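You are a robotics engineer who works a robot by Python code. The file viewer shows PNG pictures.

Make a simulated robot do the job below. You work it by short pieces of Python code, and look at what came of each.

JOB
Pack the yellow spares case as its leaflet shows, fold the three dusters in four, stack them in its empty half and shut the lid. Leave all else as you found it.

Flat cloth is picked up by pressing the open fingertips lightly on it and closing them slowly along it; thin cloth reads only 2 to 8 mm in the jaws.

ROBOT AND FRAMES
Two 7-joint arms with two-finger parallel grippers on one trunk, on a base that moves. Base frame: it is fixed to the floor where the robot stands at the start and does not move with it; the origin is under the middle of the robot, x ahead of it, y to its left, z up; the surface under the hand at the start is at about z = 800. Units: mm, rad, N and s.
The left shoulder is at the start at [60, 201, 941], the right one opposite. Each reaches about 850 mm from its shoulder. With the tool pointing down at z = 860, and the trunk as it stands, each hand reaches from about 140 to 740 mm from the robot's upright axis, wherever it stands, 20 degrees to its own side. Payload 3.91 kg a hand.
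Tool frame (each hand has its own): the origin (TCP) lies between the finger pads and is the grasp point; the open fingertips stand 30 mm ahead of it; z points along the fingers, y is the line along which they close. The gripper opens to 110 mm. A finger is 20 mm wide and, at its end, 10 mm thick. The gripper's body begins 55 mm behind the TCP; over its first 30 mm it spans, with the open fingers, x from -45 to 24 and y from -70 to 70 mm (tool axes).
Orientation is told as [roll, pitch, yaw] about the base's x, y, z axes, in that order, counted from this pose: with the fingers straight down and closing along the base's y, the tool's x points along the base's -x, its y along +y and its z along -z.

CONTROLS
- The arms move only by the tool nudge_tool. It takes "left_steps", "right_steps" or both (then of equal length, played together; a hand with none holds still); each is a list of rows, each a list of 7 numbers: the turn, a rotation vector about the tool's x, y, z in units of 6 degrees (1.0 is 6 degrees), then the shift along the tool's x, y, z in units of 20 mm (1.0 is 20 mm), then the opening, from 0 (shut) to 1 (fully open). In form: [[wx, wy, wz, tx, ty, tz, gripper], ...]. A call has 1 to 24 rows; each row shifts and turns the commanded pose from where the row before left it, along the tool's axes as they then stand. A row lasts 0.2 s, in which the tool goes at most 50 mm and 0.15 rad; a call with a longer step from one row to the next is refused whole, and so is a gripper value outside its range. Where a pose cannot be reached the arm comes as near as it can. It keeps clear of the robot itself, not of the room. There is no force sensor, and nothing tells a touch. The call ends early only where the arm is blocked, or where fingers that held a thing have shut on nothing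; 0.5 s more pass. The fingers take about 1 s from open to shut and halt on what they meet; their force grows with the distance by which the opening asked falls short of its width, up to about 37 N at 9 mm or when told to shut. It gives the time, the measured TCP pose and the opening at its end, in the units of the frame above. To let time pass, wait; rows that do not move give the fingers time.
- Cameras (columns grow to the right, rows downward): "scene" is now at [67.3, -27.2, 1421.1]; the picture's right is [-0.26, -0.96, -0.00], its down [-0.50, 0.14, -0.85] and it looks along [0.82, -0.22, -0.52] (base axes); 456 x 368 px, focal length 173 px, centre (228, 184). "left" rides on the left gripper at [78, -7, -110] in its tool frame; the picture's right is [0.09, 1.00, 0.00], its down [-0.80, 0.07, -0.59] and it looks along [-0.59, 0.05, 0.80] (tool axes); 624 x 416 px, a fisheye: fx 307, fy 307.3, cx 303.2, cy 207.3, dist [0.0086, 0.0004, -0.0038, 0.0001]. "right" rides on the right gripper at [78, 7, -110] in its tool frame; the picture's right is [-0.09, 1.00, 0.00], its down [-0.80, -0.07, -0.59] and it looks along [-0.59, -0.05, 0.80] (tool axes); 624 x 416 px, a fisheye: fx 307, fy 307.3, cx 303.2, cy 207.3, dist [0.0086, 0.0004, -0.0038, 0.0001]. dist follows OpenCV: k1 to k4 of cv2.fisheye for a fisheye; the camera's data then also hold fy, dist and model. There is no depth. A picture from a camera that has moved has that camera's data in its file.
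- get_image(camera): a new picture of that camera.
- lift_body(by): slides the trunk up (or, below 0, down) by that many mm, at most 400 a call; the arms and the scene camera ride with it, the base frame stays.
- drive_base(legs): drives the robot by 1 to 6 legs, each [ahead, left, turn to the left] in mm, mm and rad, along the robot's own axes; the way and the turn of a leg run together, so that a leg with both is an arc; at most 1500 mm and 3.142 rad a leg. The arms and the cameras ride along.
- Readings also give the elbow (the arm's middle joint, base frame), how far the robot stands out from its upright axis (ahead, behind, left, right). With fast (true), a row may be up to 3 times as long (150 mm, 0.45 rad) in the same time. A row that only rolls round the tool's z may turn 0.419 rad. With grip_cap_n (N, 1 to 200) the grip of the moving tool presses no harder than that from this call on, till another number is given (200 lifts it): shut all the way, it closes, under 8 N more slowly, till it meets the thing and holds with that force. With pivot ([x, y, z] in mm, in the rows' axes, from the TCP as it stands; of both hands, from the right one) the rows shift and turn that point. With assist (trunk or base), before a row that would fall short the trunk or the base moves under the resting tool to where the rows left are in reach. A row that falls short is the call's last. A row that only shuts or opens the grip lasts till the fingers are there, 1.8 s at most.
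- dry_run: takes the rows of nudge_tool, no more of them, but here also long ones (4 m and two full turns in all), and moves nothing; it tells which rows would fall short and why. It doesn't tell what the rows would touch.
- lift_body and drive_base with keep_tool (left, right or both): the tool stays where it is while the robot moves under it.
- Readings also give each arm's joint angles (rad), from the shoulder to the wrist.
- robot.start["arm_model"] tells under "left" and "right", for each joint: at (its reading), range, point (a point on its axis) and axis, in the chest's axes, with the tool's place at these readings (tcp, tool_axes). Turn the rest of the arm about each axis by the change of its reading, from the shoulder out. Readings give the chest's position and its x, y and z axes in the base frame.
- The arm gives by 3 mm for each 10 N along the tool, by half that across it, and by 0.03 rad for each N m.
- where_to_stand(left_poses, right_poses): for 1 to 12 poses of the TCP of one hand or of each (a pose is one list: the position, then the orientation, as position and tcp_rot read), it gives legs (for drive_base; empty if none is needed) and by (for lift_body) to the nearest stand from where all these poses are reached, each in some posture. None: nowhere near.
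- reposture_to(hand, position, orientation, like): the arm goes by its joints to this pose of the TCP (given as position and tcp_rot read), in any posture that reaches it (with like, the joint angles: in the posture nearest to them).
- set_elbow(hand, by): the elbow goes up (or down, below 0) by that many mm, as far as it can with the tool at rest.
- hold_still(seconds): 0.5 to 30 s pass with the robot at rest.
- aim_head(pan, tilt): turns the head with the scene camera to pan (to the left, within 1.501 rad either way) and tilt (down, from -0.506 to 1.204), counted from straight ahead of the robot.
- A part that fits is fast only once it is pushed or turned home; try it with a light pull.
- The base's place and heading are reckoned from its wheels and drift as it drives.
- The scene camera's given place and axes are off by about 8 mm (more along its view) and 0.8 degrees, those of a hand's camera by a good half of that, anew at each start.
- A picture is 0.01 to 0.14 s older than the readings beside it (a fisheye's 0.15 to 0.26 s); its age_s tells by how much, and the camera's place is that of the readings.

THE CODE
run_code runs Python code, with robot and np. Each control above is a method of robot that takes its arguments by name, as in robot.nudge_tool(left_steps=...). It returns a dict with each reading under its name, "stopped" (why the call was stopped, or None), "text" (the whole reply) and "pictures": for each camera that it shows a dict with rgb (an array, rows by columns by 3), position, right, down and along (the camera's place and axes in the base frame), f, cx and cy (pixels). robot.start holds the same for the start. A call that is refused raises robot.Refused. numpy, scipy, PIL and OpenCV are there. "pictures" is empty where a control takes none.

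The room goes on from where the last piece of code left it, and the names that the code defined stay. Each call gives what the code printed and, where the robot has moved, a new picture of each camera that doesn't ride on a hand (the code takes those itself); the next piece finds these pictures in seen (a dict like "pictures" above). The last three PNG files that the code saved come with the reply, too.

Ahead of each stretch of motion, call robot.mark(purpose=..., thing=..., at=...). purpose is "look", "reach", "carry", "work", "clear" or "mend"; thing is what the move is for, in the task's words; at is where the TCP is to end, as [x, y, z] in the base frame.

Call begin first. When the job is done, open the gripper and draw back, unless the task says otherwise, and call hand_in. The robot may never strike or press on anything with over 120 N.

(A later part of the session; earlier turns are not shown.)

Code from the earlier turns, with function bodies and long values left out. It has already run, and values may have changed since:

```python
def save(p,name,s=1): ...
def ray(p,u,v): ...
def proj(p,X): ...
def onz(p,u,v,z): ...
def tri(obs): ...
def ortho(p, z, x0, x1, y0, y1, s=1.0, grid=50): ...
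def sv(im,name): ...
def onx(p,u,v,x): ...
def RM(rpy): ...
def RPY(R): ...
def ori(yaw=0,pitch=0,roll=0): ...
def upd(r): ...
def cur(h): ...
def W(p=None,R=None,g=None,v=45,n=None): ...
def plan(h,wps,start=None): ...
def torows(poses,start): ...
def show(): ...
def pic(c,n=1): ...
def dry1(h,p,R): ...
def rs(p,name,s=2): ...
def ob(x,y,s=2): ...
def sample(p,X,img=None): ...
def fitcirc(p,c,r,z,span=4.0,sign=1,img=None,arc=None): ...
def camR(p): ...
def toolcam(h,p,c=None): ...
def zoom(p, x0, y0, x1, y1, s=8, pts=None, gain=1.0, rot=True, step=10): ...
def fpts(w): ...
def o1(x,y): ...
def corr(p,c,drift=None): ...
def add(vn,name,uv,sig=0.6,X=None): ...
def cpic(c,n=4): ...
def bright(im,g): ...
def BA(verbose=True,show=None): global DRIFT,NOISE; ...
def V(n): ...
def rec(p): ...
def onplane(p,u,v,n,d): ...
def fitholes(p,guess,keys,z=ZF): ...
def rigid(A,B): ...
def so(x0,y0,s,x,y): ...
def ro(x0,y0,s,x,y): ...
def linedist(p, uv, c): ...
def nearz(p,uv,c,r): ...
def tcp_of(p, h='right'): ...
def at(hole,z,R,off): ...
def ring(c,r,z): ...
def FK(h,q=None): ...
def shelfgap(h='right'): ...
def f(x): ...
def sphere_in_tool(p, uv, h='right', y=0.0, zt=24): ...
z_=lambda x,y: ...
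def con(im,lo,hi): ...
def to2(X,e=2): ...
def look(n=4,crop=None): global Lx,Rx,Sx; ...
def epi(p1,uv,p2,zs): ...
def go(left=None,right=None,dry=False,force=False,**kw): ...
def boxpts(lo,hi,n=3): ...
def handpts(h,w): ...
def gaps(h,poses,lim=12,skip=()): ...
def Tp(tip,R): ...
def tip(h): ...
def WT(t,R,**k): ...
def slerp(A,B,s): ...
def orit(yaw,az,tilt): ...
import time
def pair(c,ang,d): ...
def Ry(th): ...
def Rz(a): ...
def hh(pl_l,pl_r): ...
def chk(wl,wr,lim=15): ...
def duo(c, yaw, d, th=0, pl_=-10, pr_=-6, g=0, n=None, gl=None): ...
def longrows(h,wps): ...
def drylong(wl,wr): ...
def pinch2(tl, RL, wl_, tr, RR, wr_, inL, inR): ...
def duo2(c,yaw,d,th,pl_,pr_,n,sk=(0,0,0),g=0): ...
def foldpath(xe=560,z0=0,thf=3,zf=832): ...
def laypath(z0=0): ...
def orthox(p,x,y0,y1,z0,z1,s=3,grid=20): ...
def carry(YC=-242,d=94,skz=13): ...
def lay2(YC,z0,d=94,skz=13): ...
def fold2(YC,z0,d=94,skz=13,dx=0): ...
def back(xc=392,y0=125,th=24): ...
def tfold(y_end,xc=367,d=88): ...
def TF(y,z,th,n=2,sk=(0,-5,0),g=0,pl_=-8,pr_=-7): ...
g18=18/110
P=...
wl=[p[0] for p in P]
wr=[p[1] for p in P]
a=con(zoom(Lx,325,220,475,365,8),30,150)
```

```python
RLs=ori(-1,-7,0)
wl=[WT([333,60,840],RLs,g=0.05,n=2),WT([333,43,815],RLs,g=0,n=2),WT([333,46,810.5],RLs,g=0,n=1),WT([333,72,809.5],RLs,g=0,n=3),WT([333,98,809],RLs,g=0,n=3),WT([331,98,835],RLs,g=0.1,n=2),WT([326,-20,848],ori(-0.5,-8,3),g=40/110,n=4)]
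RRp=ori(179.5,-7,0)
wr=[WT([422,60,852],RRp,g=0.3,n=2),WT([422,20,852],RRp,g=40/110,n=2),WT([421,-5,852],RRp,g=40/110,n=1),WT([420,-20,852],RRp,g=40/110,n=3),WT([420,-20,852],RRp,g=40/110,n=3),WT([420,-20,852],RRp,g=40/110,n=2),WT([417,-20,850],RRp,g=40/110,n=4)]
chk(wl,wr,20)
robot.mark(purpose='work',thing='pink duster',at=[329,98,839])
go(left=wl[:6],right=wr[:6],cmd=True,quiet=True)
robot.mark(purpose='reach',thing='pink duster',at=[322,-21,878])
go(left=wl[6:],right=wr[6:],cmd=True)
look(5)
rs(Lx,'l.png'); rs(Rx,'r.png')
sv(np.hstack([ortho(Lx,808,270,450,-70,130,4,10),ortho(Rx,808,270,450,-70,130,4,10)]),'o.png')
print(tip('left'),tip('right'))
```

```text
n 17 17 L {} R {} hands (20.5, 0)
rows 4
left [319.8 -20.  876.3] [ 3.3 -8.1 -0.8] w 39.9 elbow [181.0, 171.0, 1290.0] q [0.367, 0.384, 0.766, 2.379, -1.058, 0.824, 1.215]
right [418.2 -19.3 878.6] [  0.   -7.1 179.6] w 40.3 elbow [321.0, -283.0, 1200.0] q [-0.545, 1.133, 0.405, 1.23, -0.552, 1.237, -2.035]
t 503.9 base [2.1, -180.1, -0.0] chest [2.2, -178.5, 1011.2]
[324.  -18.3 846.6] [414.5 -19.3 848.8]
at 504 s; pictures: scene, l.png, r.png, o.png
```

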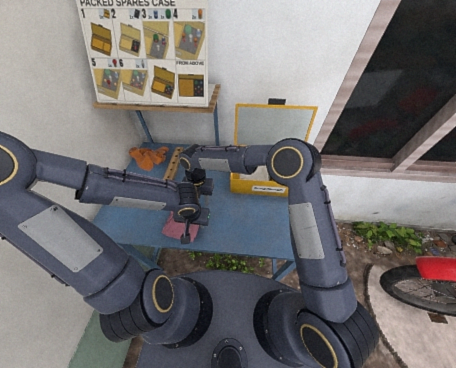

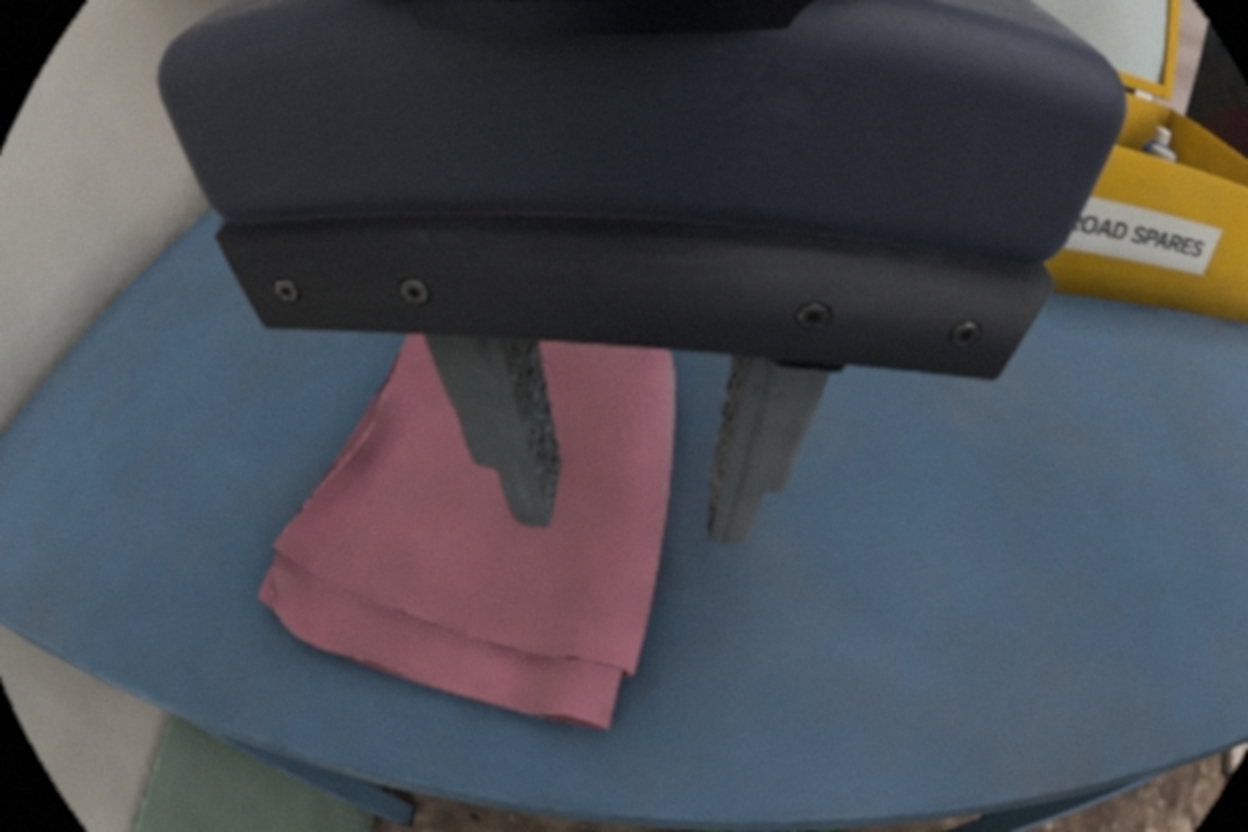

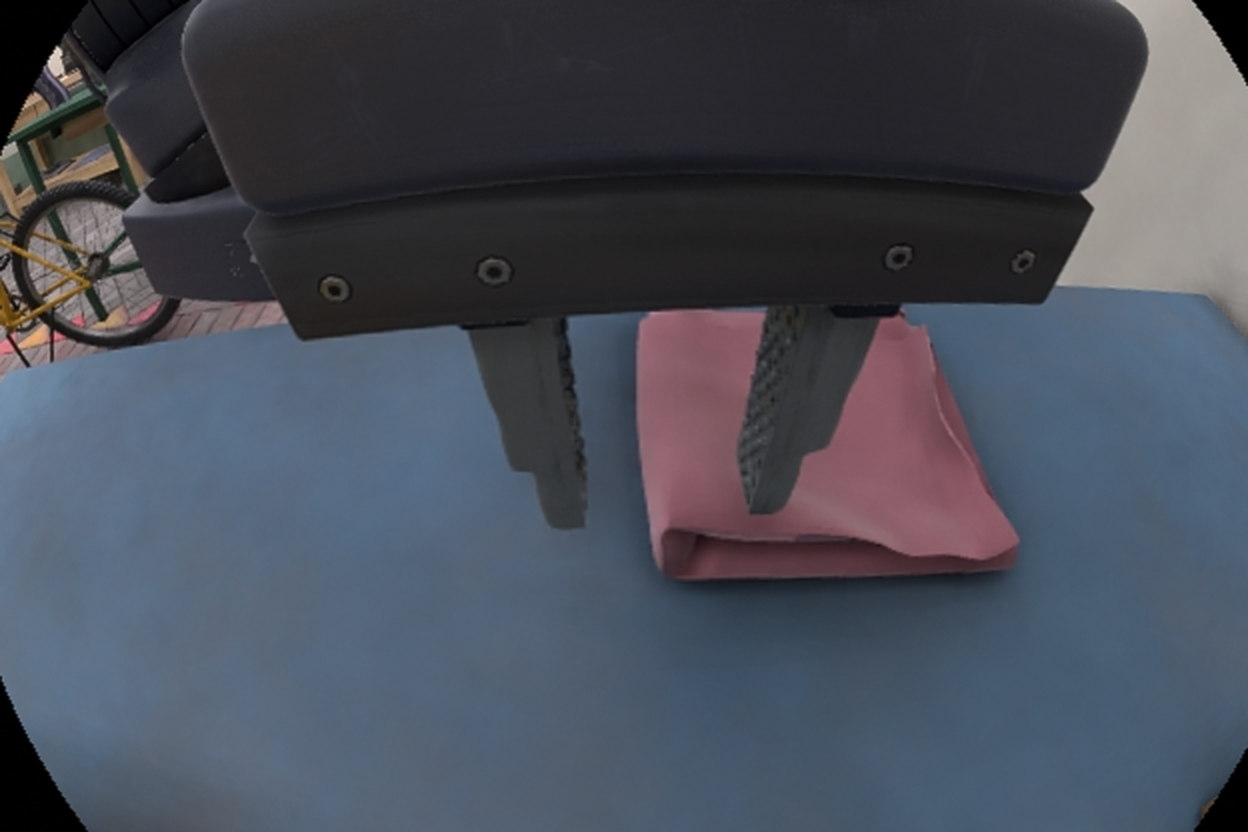

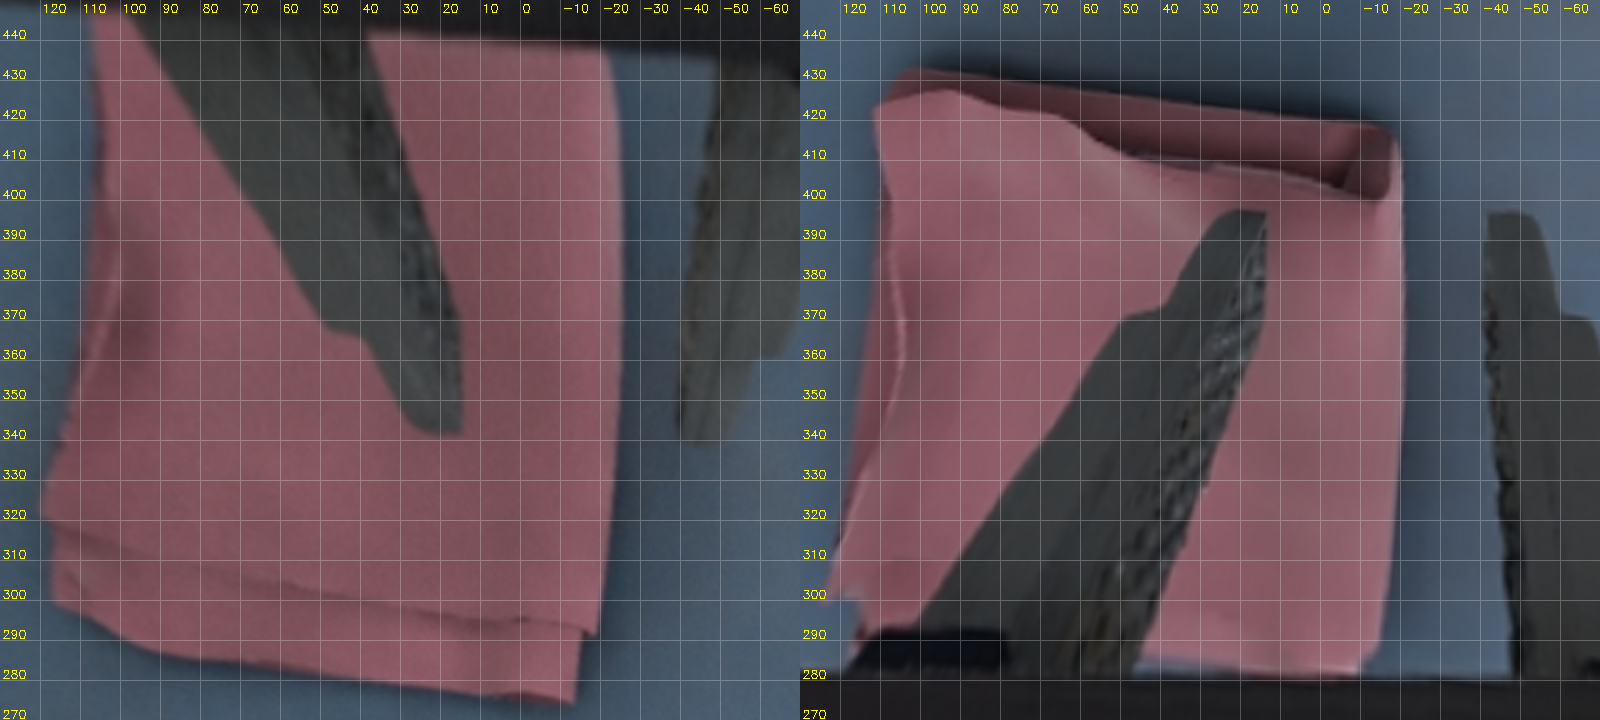

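```python
RLp=ori(0,-8,6); RRp=ori(180,-7,-6)
print(RLp[:,1],RRp[:,1])
inv=np.array([0,1.,0])
tl=np.array([313,-6.,802.0]); tr=np.array([404,-5.,801.8])
L,R_,el,er=pinch2(tl,RLp,40,tr,RRp,40,inv,inv)
L=[WT(tl+[0,0,24],RLp,g=40/110,n=2)]+L; R_=[WT(tr+[0,0,24],RRp,g=40/110,n=2)]+R_
chk(L,R_,20)
robot.mark(purpose='reach',thing='pink duster',at=[309,8,832])
go(left=L,right=R_,cmd=True)
look(4)
rs(Lx,'l.png'); rs(Rx,'r.png')
print(tip('left'),tip('right'),el,er)
```

```text
[-0.   1.   0.1] [-0.  -1.  -0.1]
n 15 15 L {} R {} hands (22.0, 14)
rows 15
left [308.6   7.2 833.9] [ 6.3 -8.2 -0.5] w 9.5 elbow [209.0, 173.0, 1275.0] q [0.346, 0.478, 0.604, 2.452, -1.342, 0.768, 1.407]
right [405.    9.5 832.9] [  -5.9   -7.4 -179.7] w 6.5 elbow [332.0, -272.0, 1177.0] q [-0.534, 1.215, 0.417, 1.267, -0.562, 1.054, -2.012]
t 507.0 base [2.1, -180.1, -0.0] chest [1.5, -179.1, 1011.3]
[312.9  10.5 804.4] [401.1  12.6 803.3] [313.  11. 802.] [404.   12.  801.8]
at 507 s; pictures: scene, l.png, r.png
```

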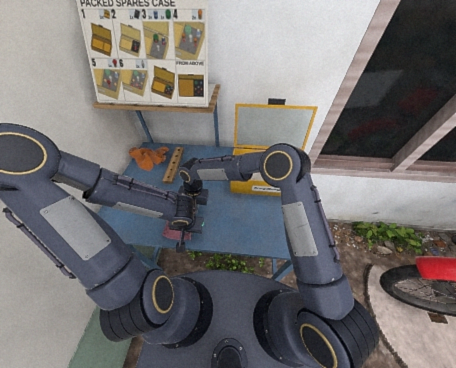

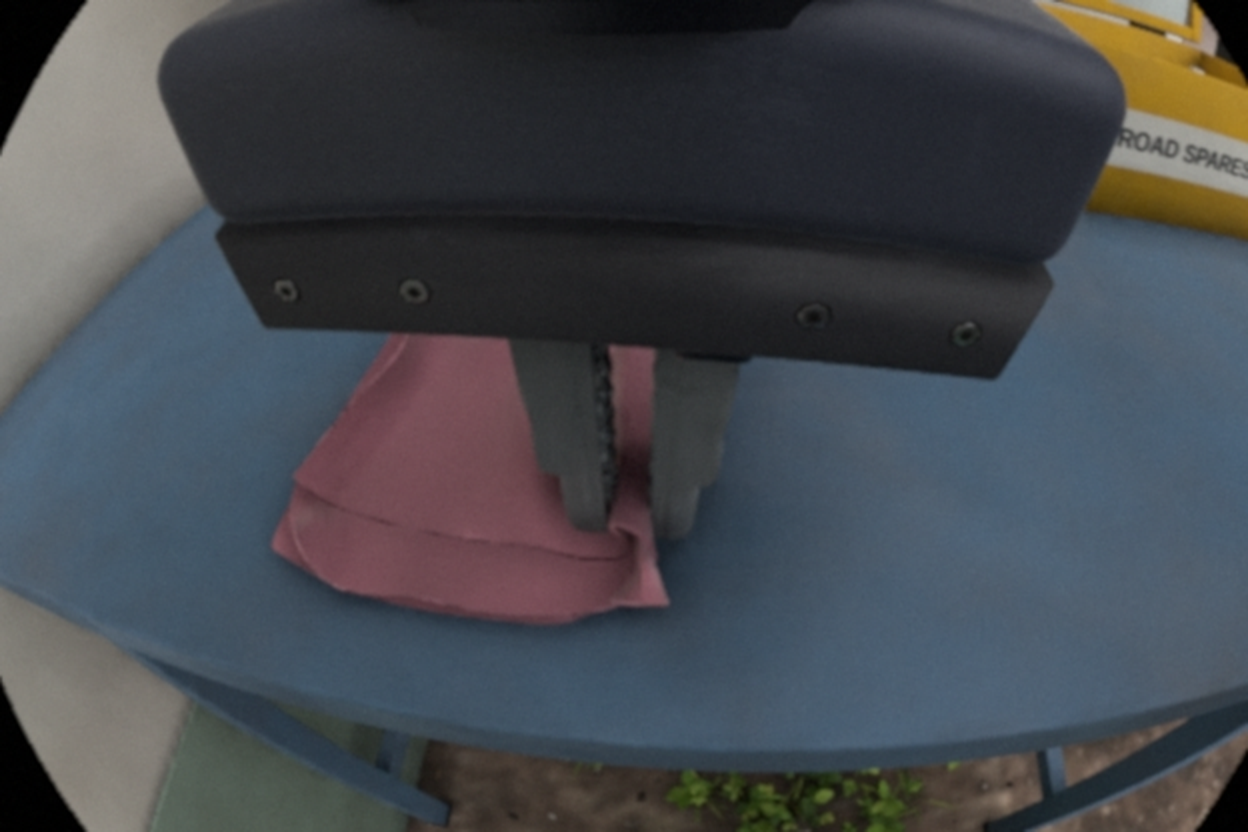

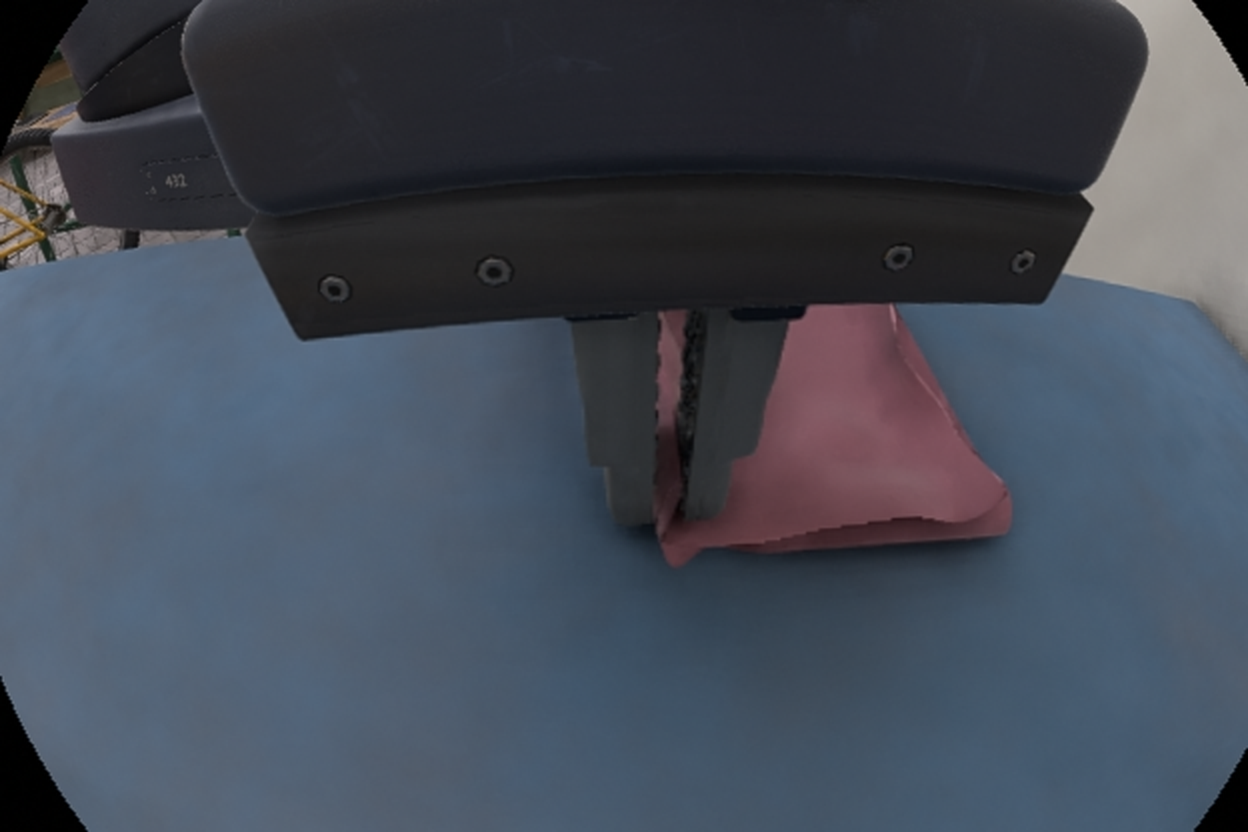

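```python
d=90
P=[duo2([358,14,830],0,d,10,-8,-7,2,(0,1,0)),duo2([362,26,885],-2,d,17,-8,-7,3,(0,1,-2)),duo2([375,20,950],-8,d,22,-8,-7,3,(0,0,-4))]
wl=[p[0] for p in P]; wr=[p[1] for p in P]
chk(wl,wr,20)
robot.mark(purpose='carry',thing='pink duster',at=[326,15,978])
go(left=wl,right=wr,cmd=True)
time.sleep(1)
look(4)
rs(Lx,'l.png'); rs(Rx,'r.png'); sv(zoom(Sx,140,150,260,250,9,rot=False),'s.png')
print(tip('left'),tip('right'))
```

```text
n 8 8 L {} R {} hands (22.1, 0)
rows 8
left [323.1  16.4 978.3] [ 22.2  -7.5 -11.4] w 8.7 elbow [102.0, 146.0, 1323.0] q [0.262, 0.12, 0.822, 2.253, -0.857, 1.218, 0.848]
right [420.1   2.8 974.3] [-21.8  -7.  174.7] w 3.4 elbow [307.0, -351.0, 1239.0] q [-0.41, 0.929, 0.571, 1.353, -0.429, 1.018, -1.993]
t 509.2 base [2.1, -180.1, -0.0] chest [2.1, -178.6, 1011.3]
[328.9  26.8 950.8] [417.8  14.2 946.6]
at 510 s; pictures: scene, l.png, r.png, s.png
```

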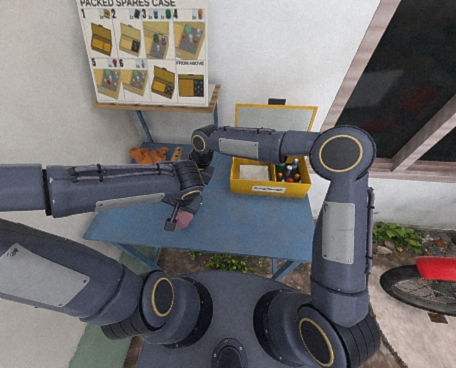

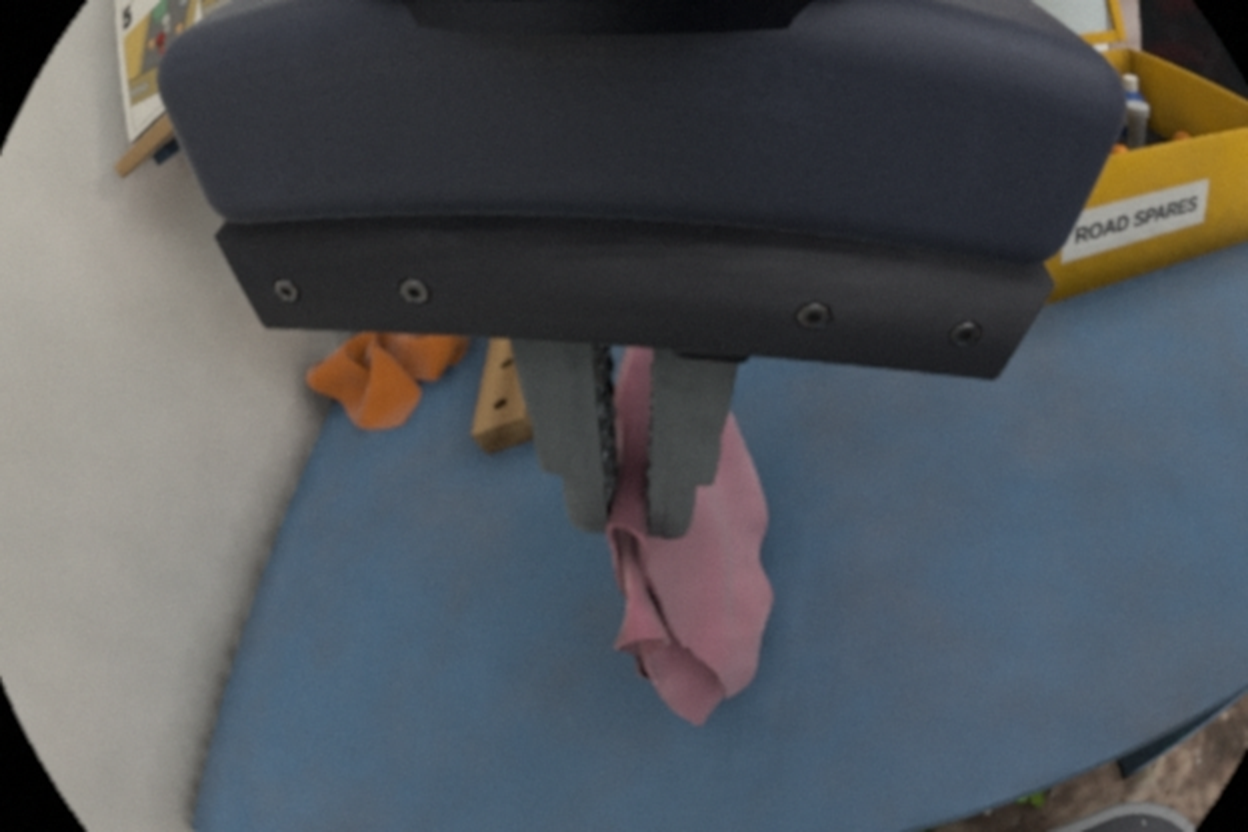

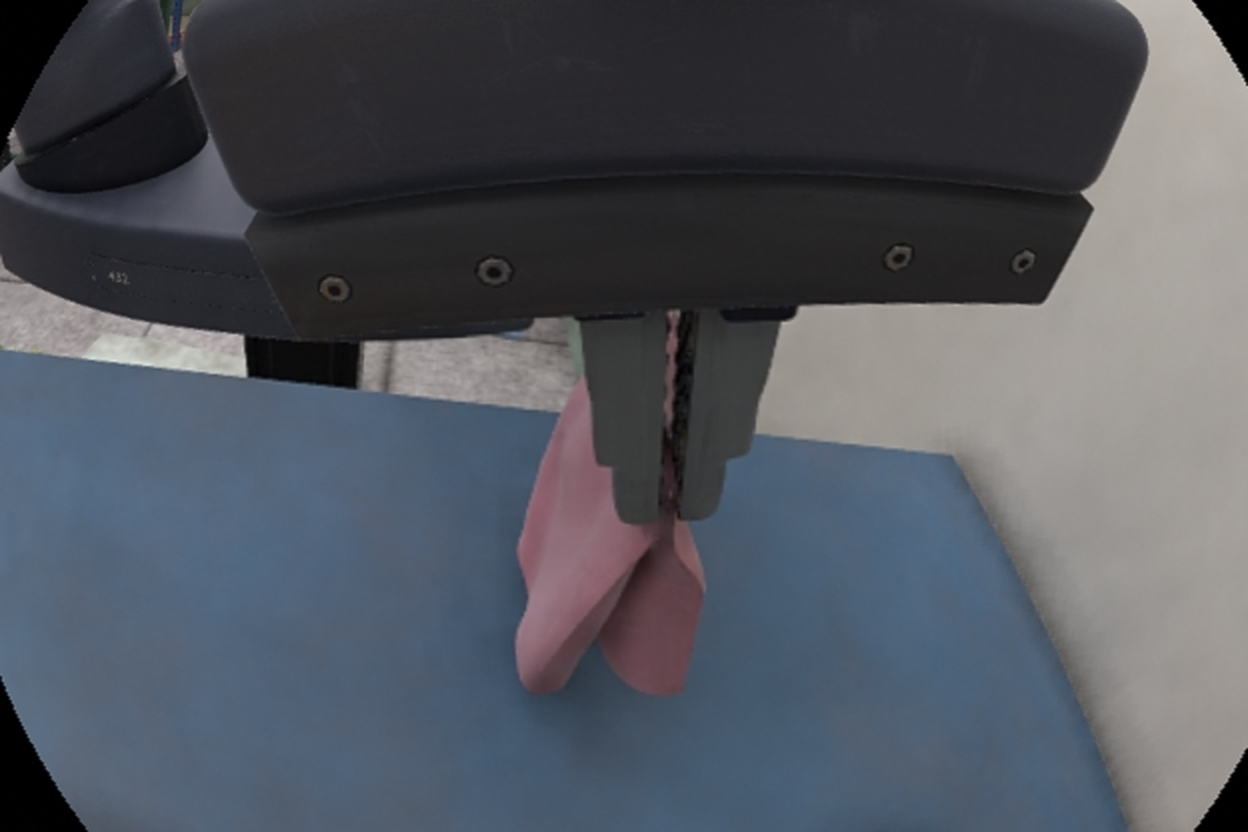

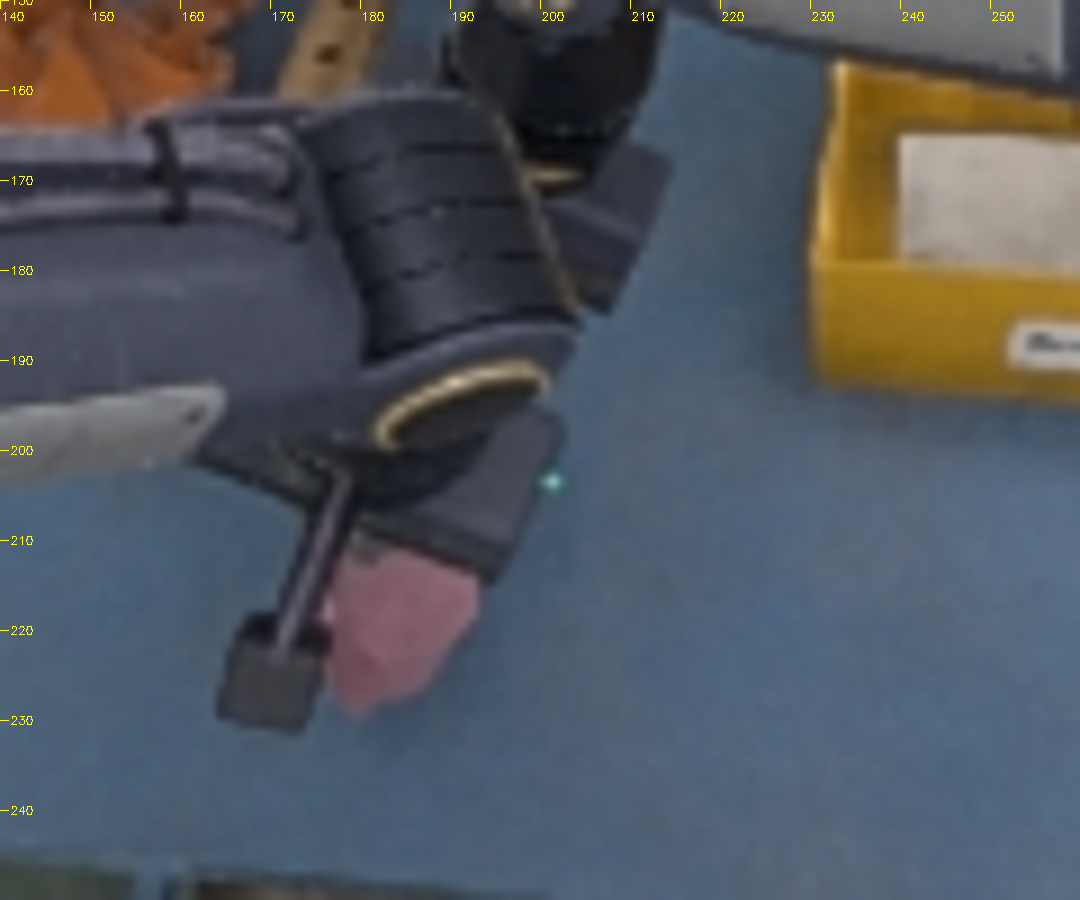

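```python
print('B?',tri([(Lx,*ob(699,724)),(Sx,179.5-.5,229.5-.5)]))
print('C?',tri([(Lx,*ob(745,688)),(Sx,186.5-.5,227-.5)]))
print('low fold',tri([(Rx,*ob(522,670)),(Lx,*ob(766,515))]))
for z in (815,825,835): print(z,onz(Rx,*ob(540,692),z),onz(Rx,*ob(668,696),z))
YC=-246
S=[([398,-25,1015],-22,22,-8,-7,3),([470,-130,1048],-54,22,-8,-7,4),([560,-215,1048],-82,24,-6,-9,4),([630,YC,1020],-90,30,-2,-13,3),([678,YC,982],-90,37,-1,-13,3),([692,YC,958],-90,37,-1,-13,2)]
P=[duo2(c,yw,d,th,a,b,n,(0,0,0)) for c,yw,th,a,b,n in S]
S2=[([680,YC,935],-90,35,-2,-12,2),([655,YC,908],-90,28,-4,-10,2),([620,YC,875],-90,20,-5,-9,2),([590,YC,845],-90,11,-6,-8,2),([578,YC,833],-90,7,-6,-8,2),([548,YC,828],-90,0,-6,-8,2)]
Q=[duo2(c,yw,d,th,a,b,n,(0,0,0)) for c,yw,th,a,b,n in S2]
wl=[p[0] for p in P]; wr=[p[1] for p in P]
chk(wl,wr,25); chk(wl+[p[0] for p in Q],wr+[p[1] for p in Q],20)
print(drylong(wl+[p[0] for p in Q],wr+[p[1] for p in Q]))
```

```text
B? (array([310.8,  49.3, 822.5]), [0.0, 0.0])
C? (array([331.7,  31.1, 802. ]), [0.6, 0.6])
low fold (array([417.4,   5.9, 812.9]), [1.4, 1.4])
815 [428.6  13.3 815. ] [435.   71.8 815. ]
825 [431.6  10.5 825. ] [437.8  66.6 825. ]
835 [434.7   7.6 835. ] [440.6  61.4 835. ]
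n 19 19 L {} R {('finger', 'lid1'): (24.0, 18)} hands (19.2, 4)
n 31 31 L {('body', 'caseF'): (10.2, 28), ('finger', 'caseF'): (11.0, 30)} R {('body', 'caseF'): (9.2, 28), ('finger', 'caseF'): (11.0, 30)} hands (19.2, 4)
every row is in reach
at 510 s; pictures: scene
```

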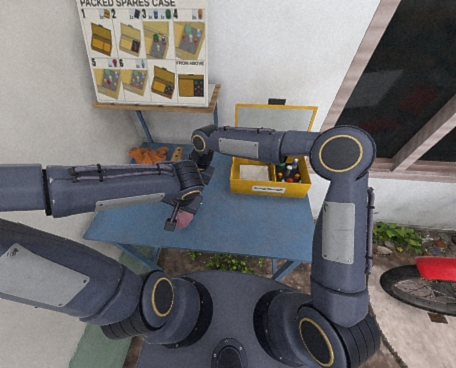

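```python
S=[([398,-25,1022],-22,22,-8,-7,3),([470,-130,1062],-54,22,-8,-7,4),([560,-215,1062],-82,24,-6,-9,4),([628,YC,1030],-90,30,-2,-13,3),([674,YC,985],-90,37,-1,-13,4)]
P=[duo2(c,yw,d,th,a,b,n,(0,0,0)) for c,yw,th,a,b,n in S]
wl=[p[0] for p in P]; wr=[p[1] for p in P]
chk(wl,wr,25)
robot.mark(purpose='carry',thing='pink duster',at=[656,-201,1009])
go(left=wl,right=wr,cmd=True)
time.sleep(1)
look(5)
rs(Lx,'l.png'); rs(Rx,'r.png'); sv(zoom(Sx,215,100,315,200,10,rot=False),'s.png')
print(tip('left'),tip('right'))
```

```text
n 18 18 L {} R {} hands (19.2, 4)
rows 18
left [ 652.8 -202.7 1007.8] [ 37.2  -0.7 -91. ] w 3.4 elbow [342.0, 53.0, 1198.0] q [-0.115, 0.986, 0.777, 1.192, -1.452, 1.119, -0.49]
right [ 655.2 -297.7 1006.8] [-37.3 -10.3  98. ] w 3.4 elbow [261.0, -458.0, 1271.0] q [-0.093, 0.648, 0.161, 1.382, -0.501, 0.564, -1.227]
t 514.4 base [2.1, -180.1, -0.0] chest [3.1, -179.8, 1011.3]
[ 670.9 -203.3  983.9] [ 672.6 -290.9  983.3]
at 515 s; pictures: scene, l.png, r.png, s.png
```

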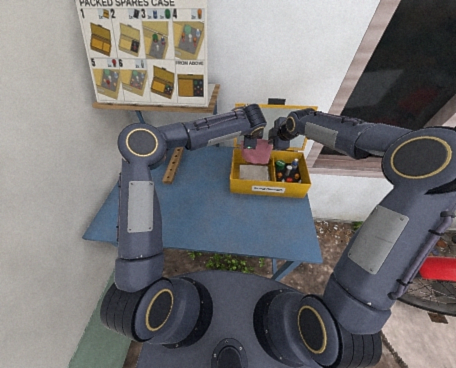

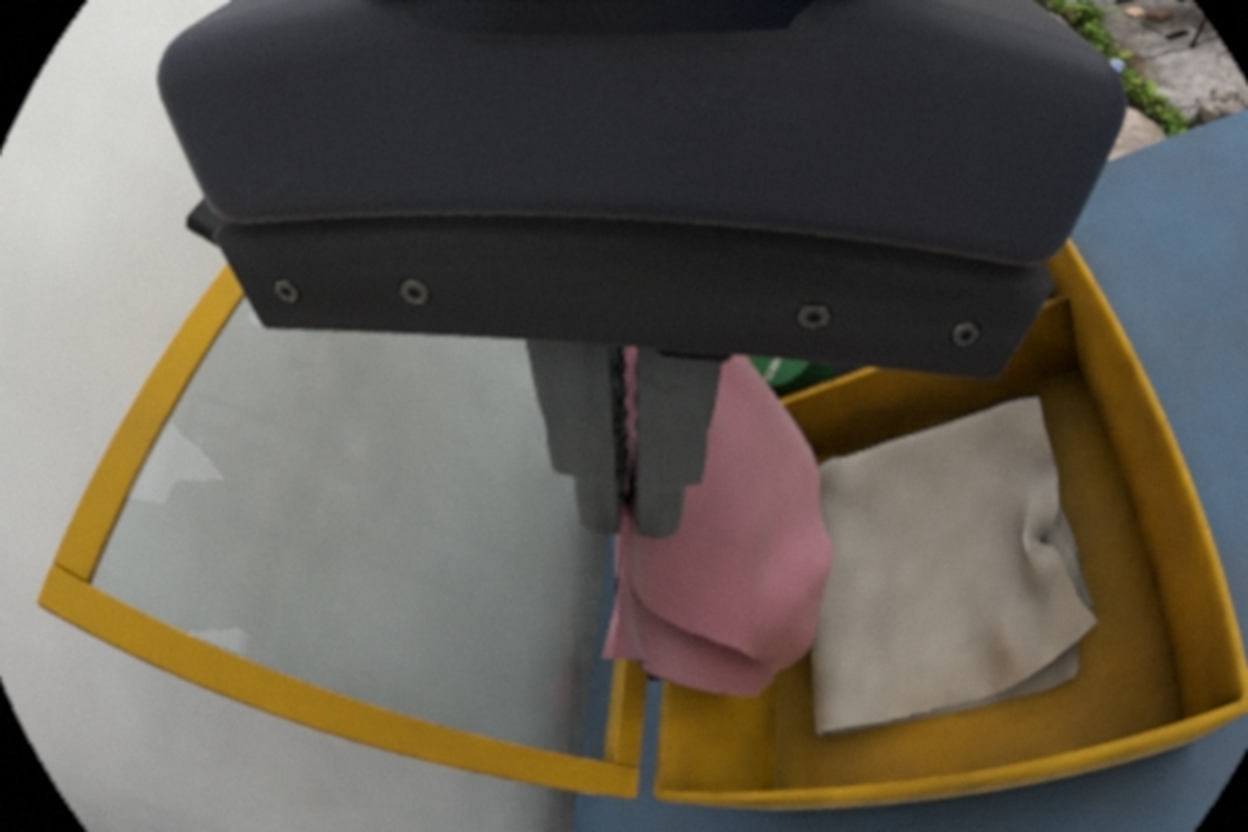

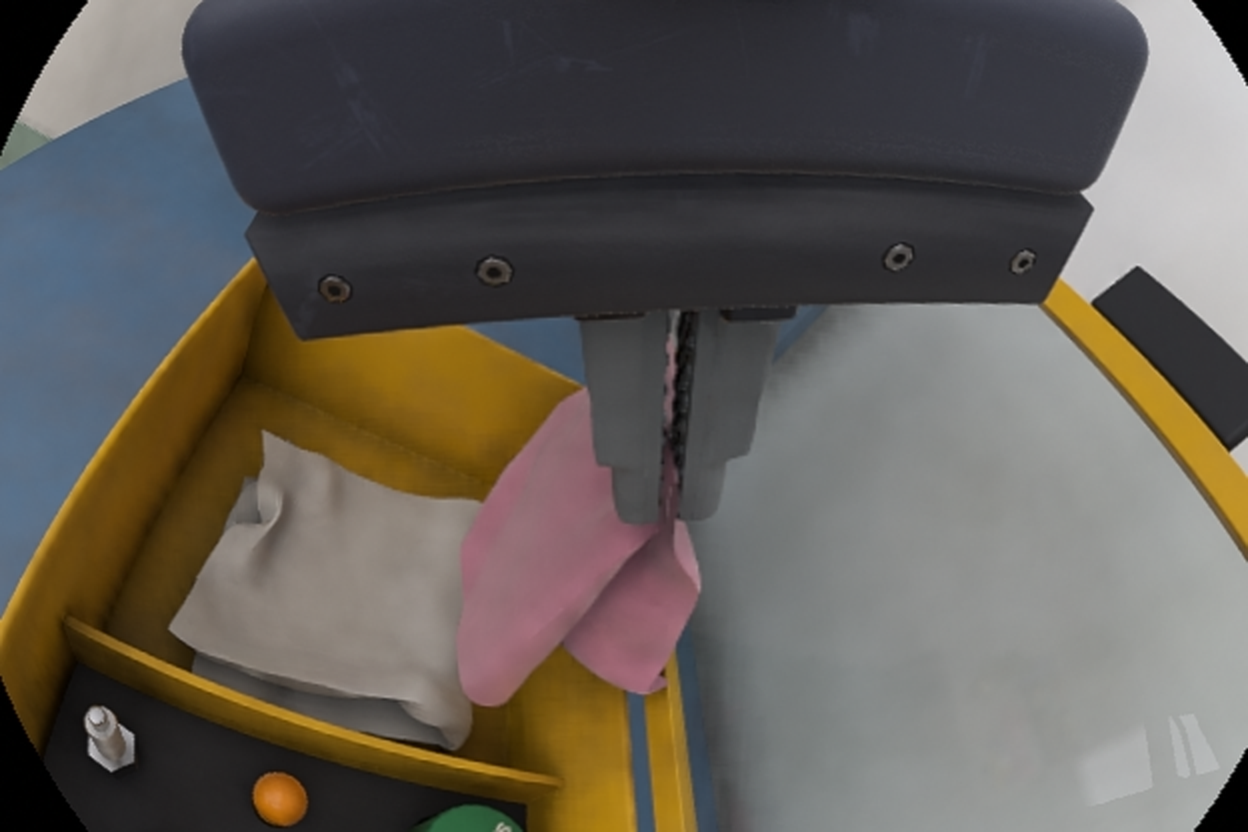

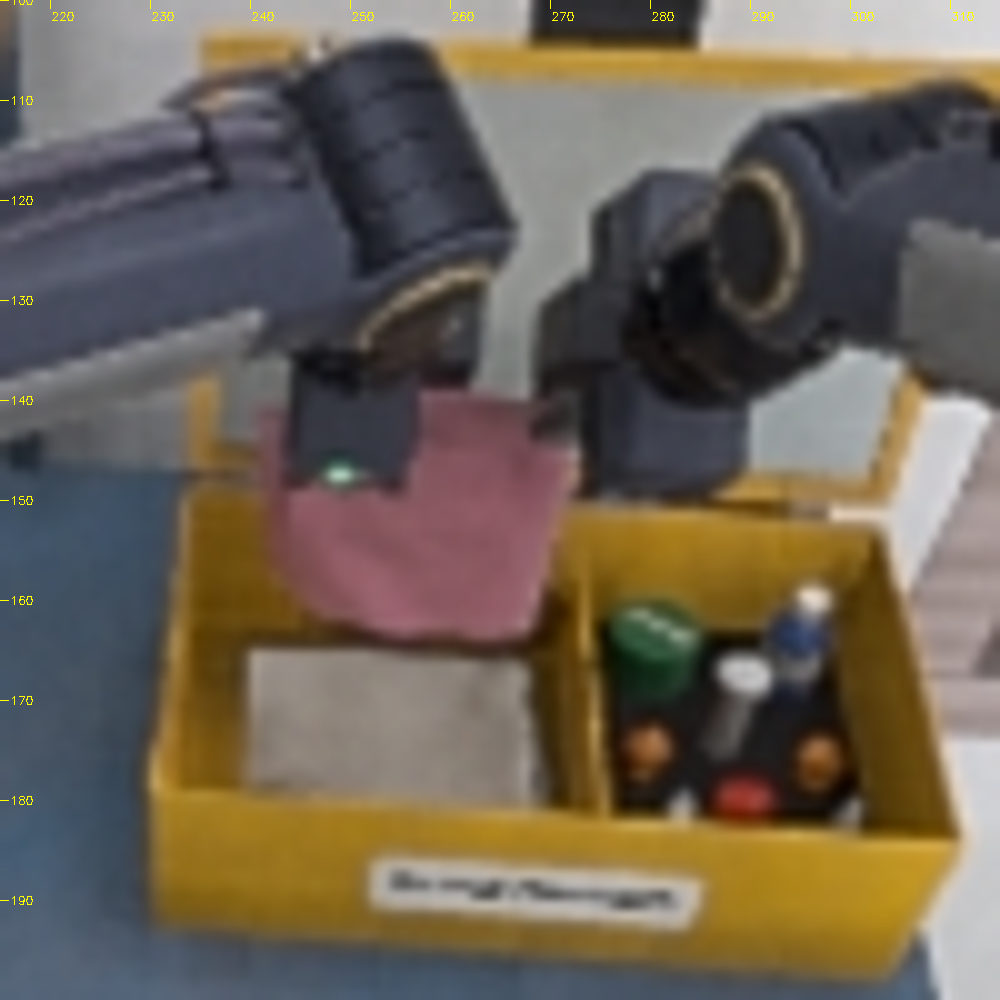

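```python
def ony(p,u,v,y):
    o,dd=ray(p,u,v); return o+dd*(y-o[1])/dd[1]
for y in (-295,-305,-315):
    print(y,'up',ony(Rx,*ob(650,692),y),'low',ony(Rx,*ob(487,706),y))
for y in (-165,-175,-185):
    print(y,'a',ony(Lx,*ob(605,657),y),'b',ony(Lx,*ob(650,678),y),'c',ony(Lx,*ob(760,695),y))
print('low fold end',tri([(Rx,*ob(487,706)),(Sx,268-.5,163-.5)]))
print('low mid',tri([(Rx,*ob(461,555)),(Lx,*ob(831,555)),(Sx,254-.5,164-.5)]))
a=con(zoom(Lx,285,230,430,365,6),30,170); b=con(zoom(Rx,220,230,365,365,6),40,210)
sv(np.hstack([a,b]),'z.png')
```

```text
-295 up [ 736.6 -295.   889.3] low [ 686.6 -295.   842.8]
-305 up [ 722.7 -305.   907. ] low [ 677.5 -305.   865. ]
-315 up [ 708.8 -315.   924.7] low [ 668.4 -315.   887.2]
-165 a [ 687.4 -165.   970.7] b [ 689.6 -165.   947. ] c [ 670.5 -165.   912.4]
-175 a [ 712.3 -175.   942.3] b [ 715.  -175.   913.1] c [ 691.5 -175.   870.6]
-185 a [ 737.2 -185.   913.9] b [ 740.4 -185.   879.3] c [ 712.5 -185.   828.7]
low fold end (array([ 679.7, -302.3,  854. ]), [2.8, 2.8])
low mid (array([ 661.8, -235.1,  858. ]), [0.8, 1.3, 1.6])
at 515 s; pictures: z.png
```

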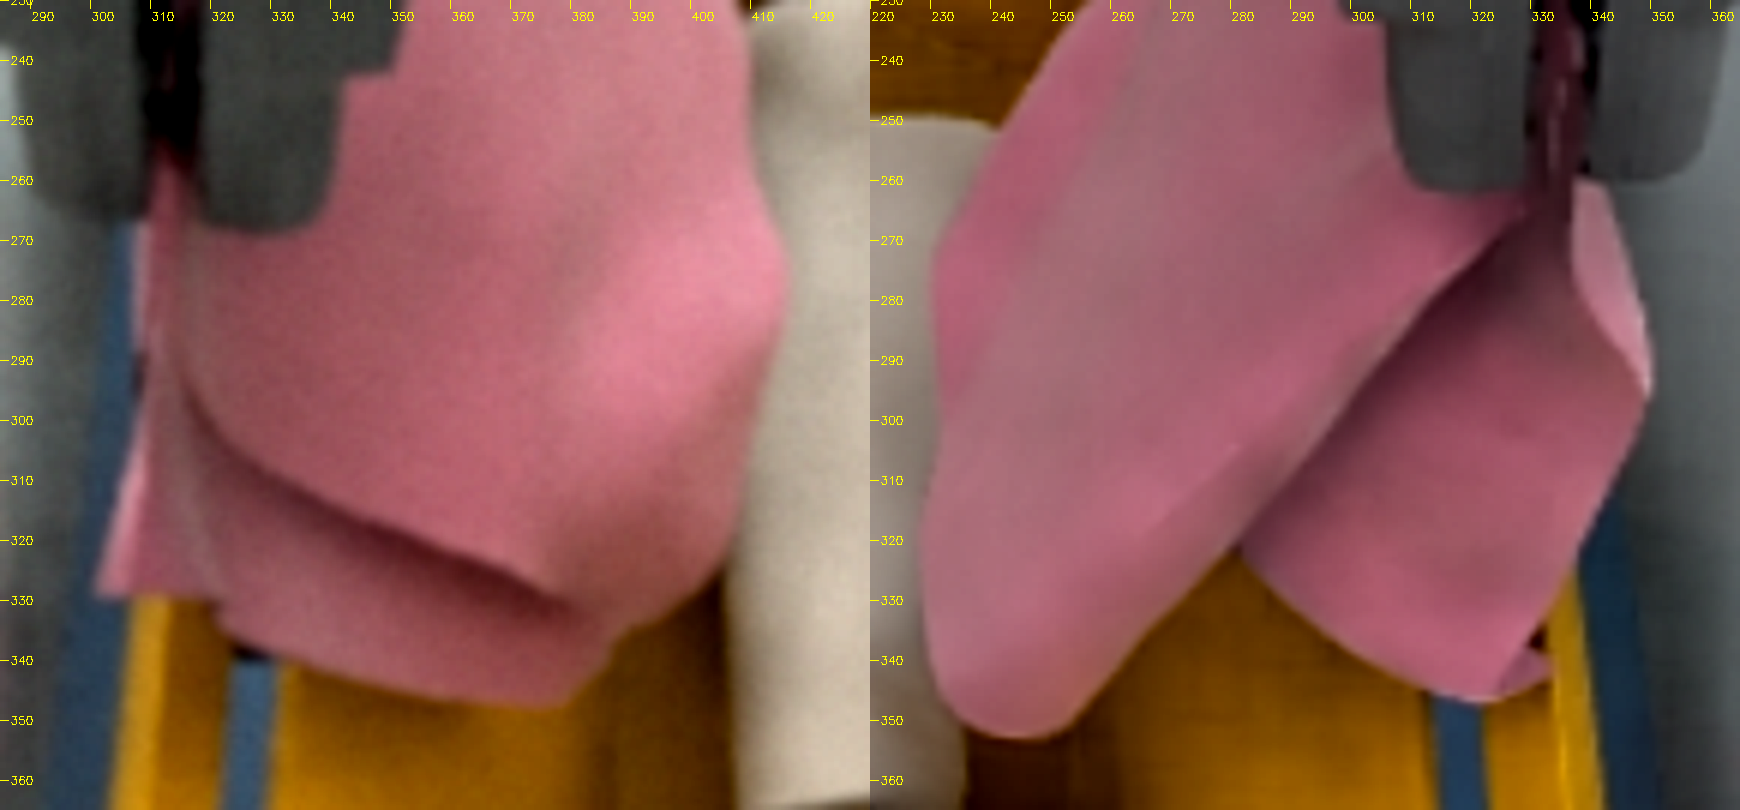

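```python
P=[duo2([640,YC,990],-90,d,26,-2,-12,3,(0,0,0))]
wl=[p[0] for p in P]; wr=[p[1] for p in P]
chk(wl,wr,25)
robot.mark(purpose='carry',thing='pink duster',at=[627,-201,1017])
go(left=wl,right=wr,cmd=True)
time.sleep(1)
look(6)
a=con(zoom(Lx,275,230,420,385,6),30,170); b=con(zoom(Rx,230,230,375,385,6),40,210)
sv(np.hstack([a,b]),'z.png'); sv(zoom(Sx,225,125,295,185,14,rot=False),'s.png')
print(tip('left'),tip('right'))
```

```text
n 3 3 L {} R {} hands (20.6, 0)
rows 3
left [ 623.9 -202.3 1015.6] [ 26.3  -1.8 -91. ] w 3.4 elbow [341.0, 54.0, 1199.0] q [-0.115, 0.981, 0.836, 1.129, -1.267, 1.272, -0.609]
right [ 625.5 -297.3 1015.5] [-26.2 -10.7  95.5] w 3.4 elbow [257.0, -457.0, 1275.0] q [-0.101, 0.632, 0.19, 1.321, -0.431, 0.831, -1.241]
t 515.8 base [2.1, -180.1, -0.0] chest [2.9, -179.8, 1011.2]
[ 637.2 -203.4  988.7] [ 638.2 -291.   989. ]
at 516 s; pictures: scene, z.png, s.png
```

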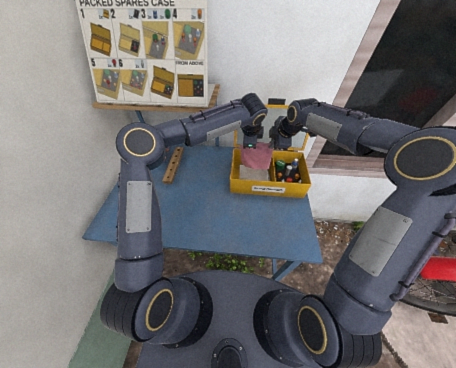

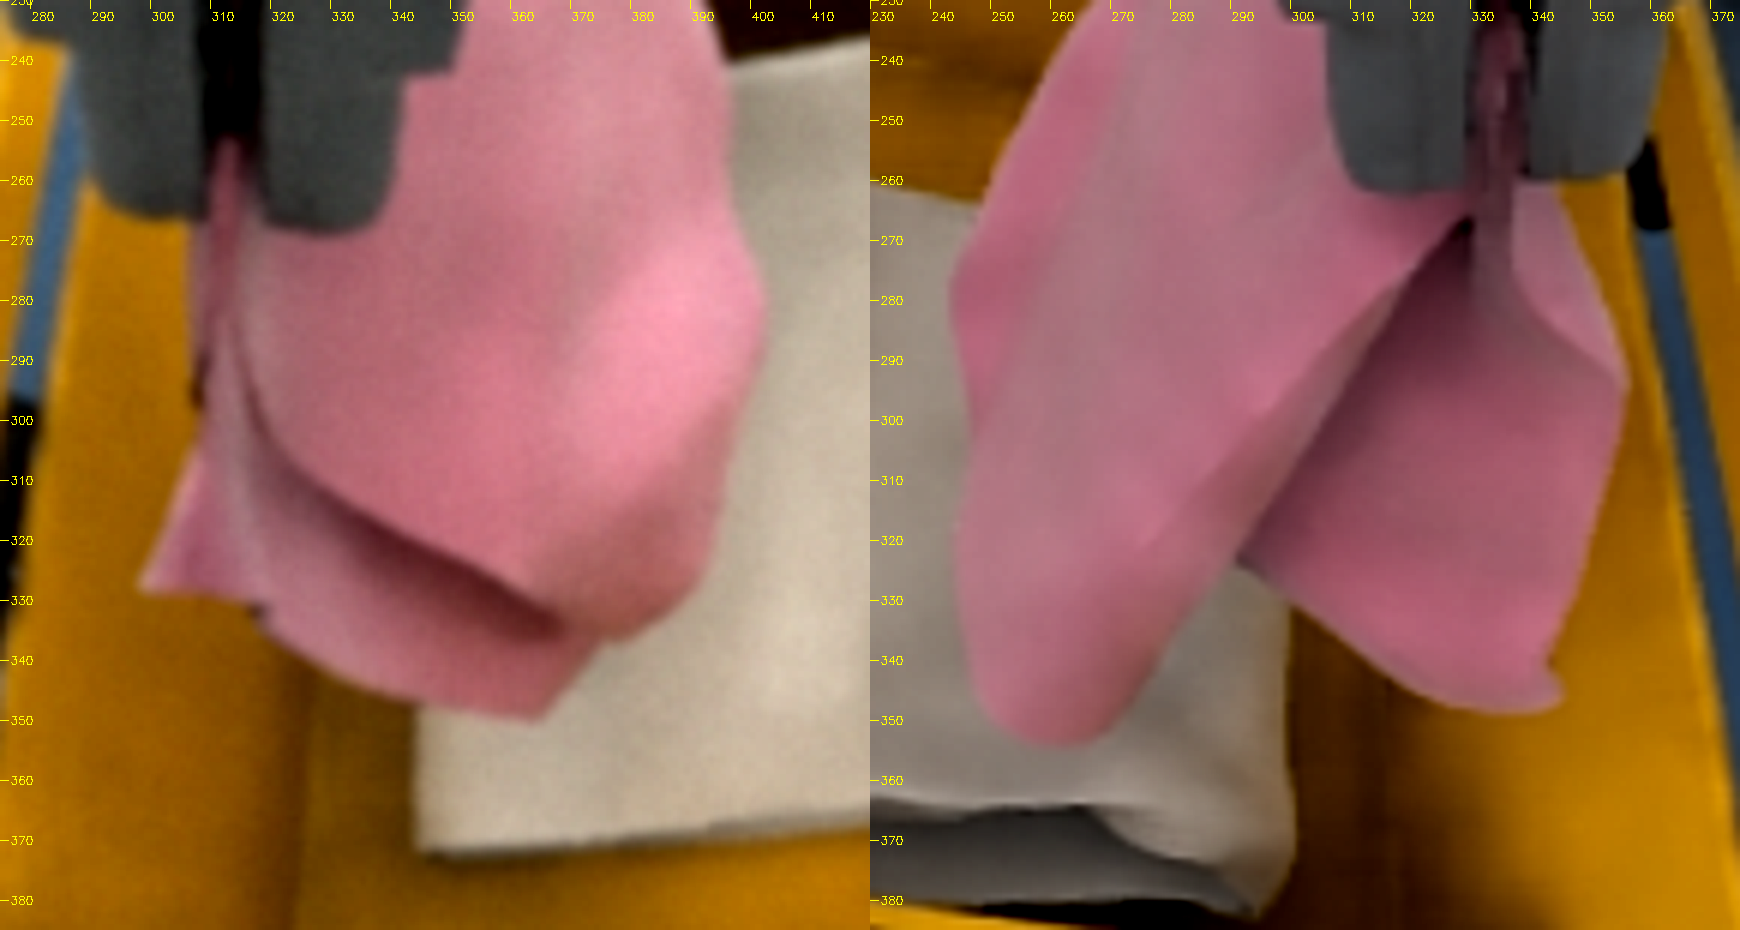

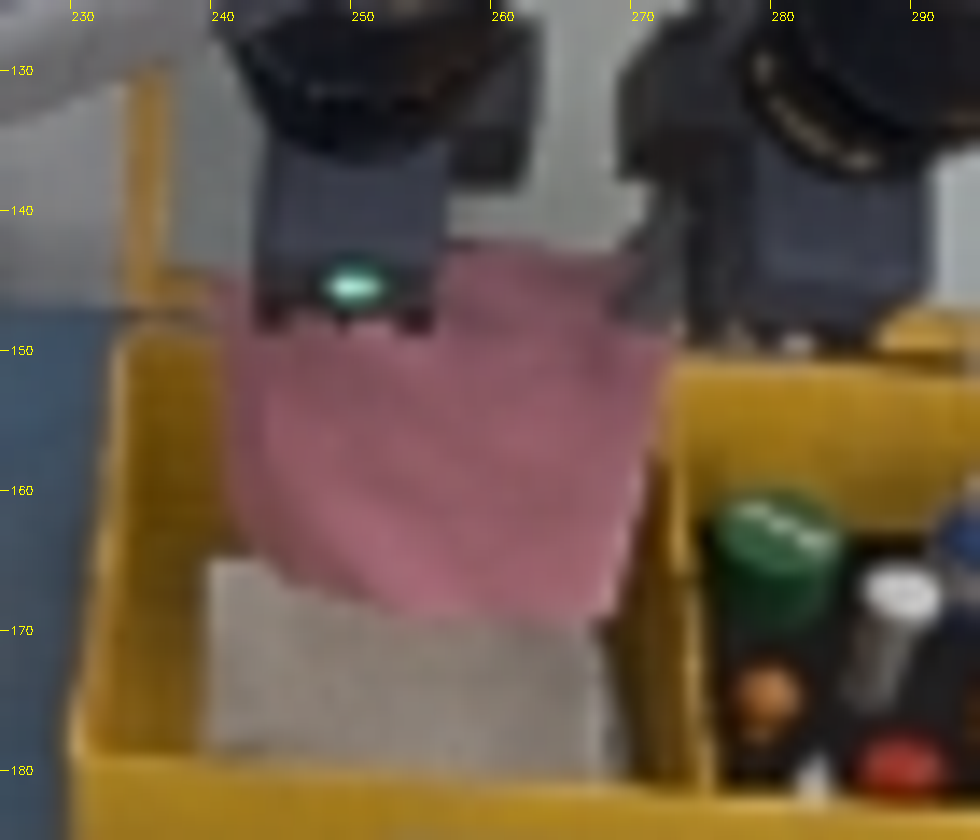

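```python
YC=-245
S2=[([655,968],30,-2,-12,2),([689,956],36,-1,-13,3),([678,939],35,-2,-12,2),([658,917],30,-3,-11,2),([636,891],24,-4,-10,2),([616,868],18,-5,-9,2),([601,847],12,-6,-8,2),([595,835],8,-6,-8,2)]
Q=[duo2([x,YC,z],-90,d,th,a,b,n,(0,0,0)) for (x,z),th,a,b,n in S2]
wl=[p[0] for p in Q]; wr=[p[1] for p in Q]
chk(wl,wr,20); go(left=wl,right=wr,dry=True,cmd=True)
```

```text
n 17 17 L {('body', 'caseF'): (8.4, 16)} R {('body', 'caseF'): (7.2, 16)} hands (21.1, 0)
rows 17 every row is in reach
at 516 s; pictures: scene
```

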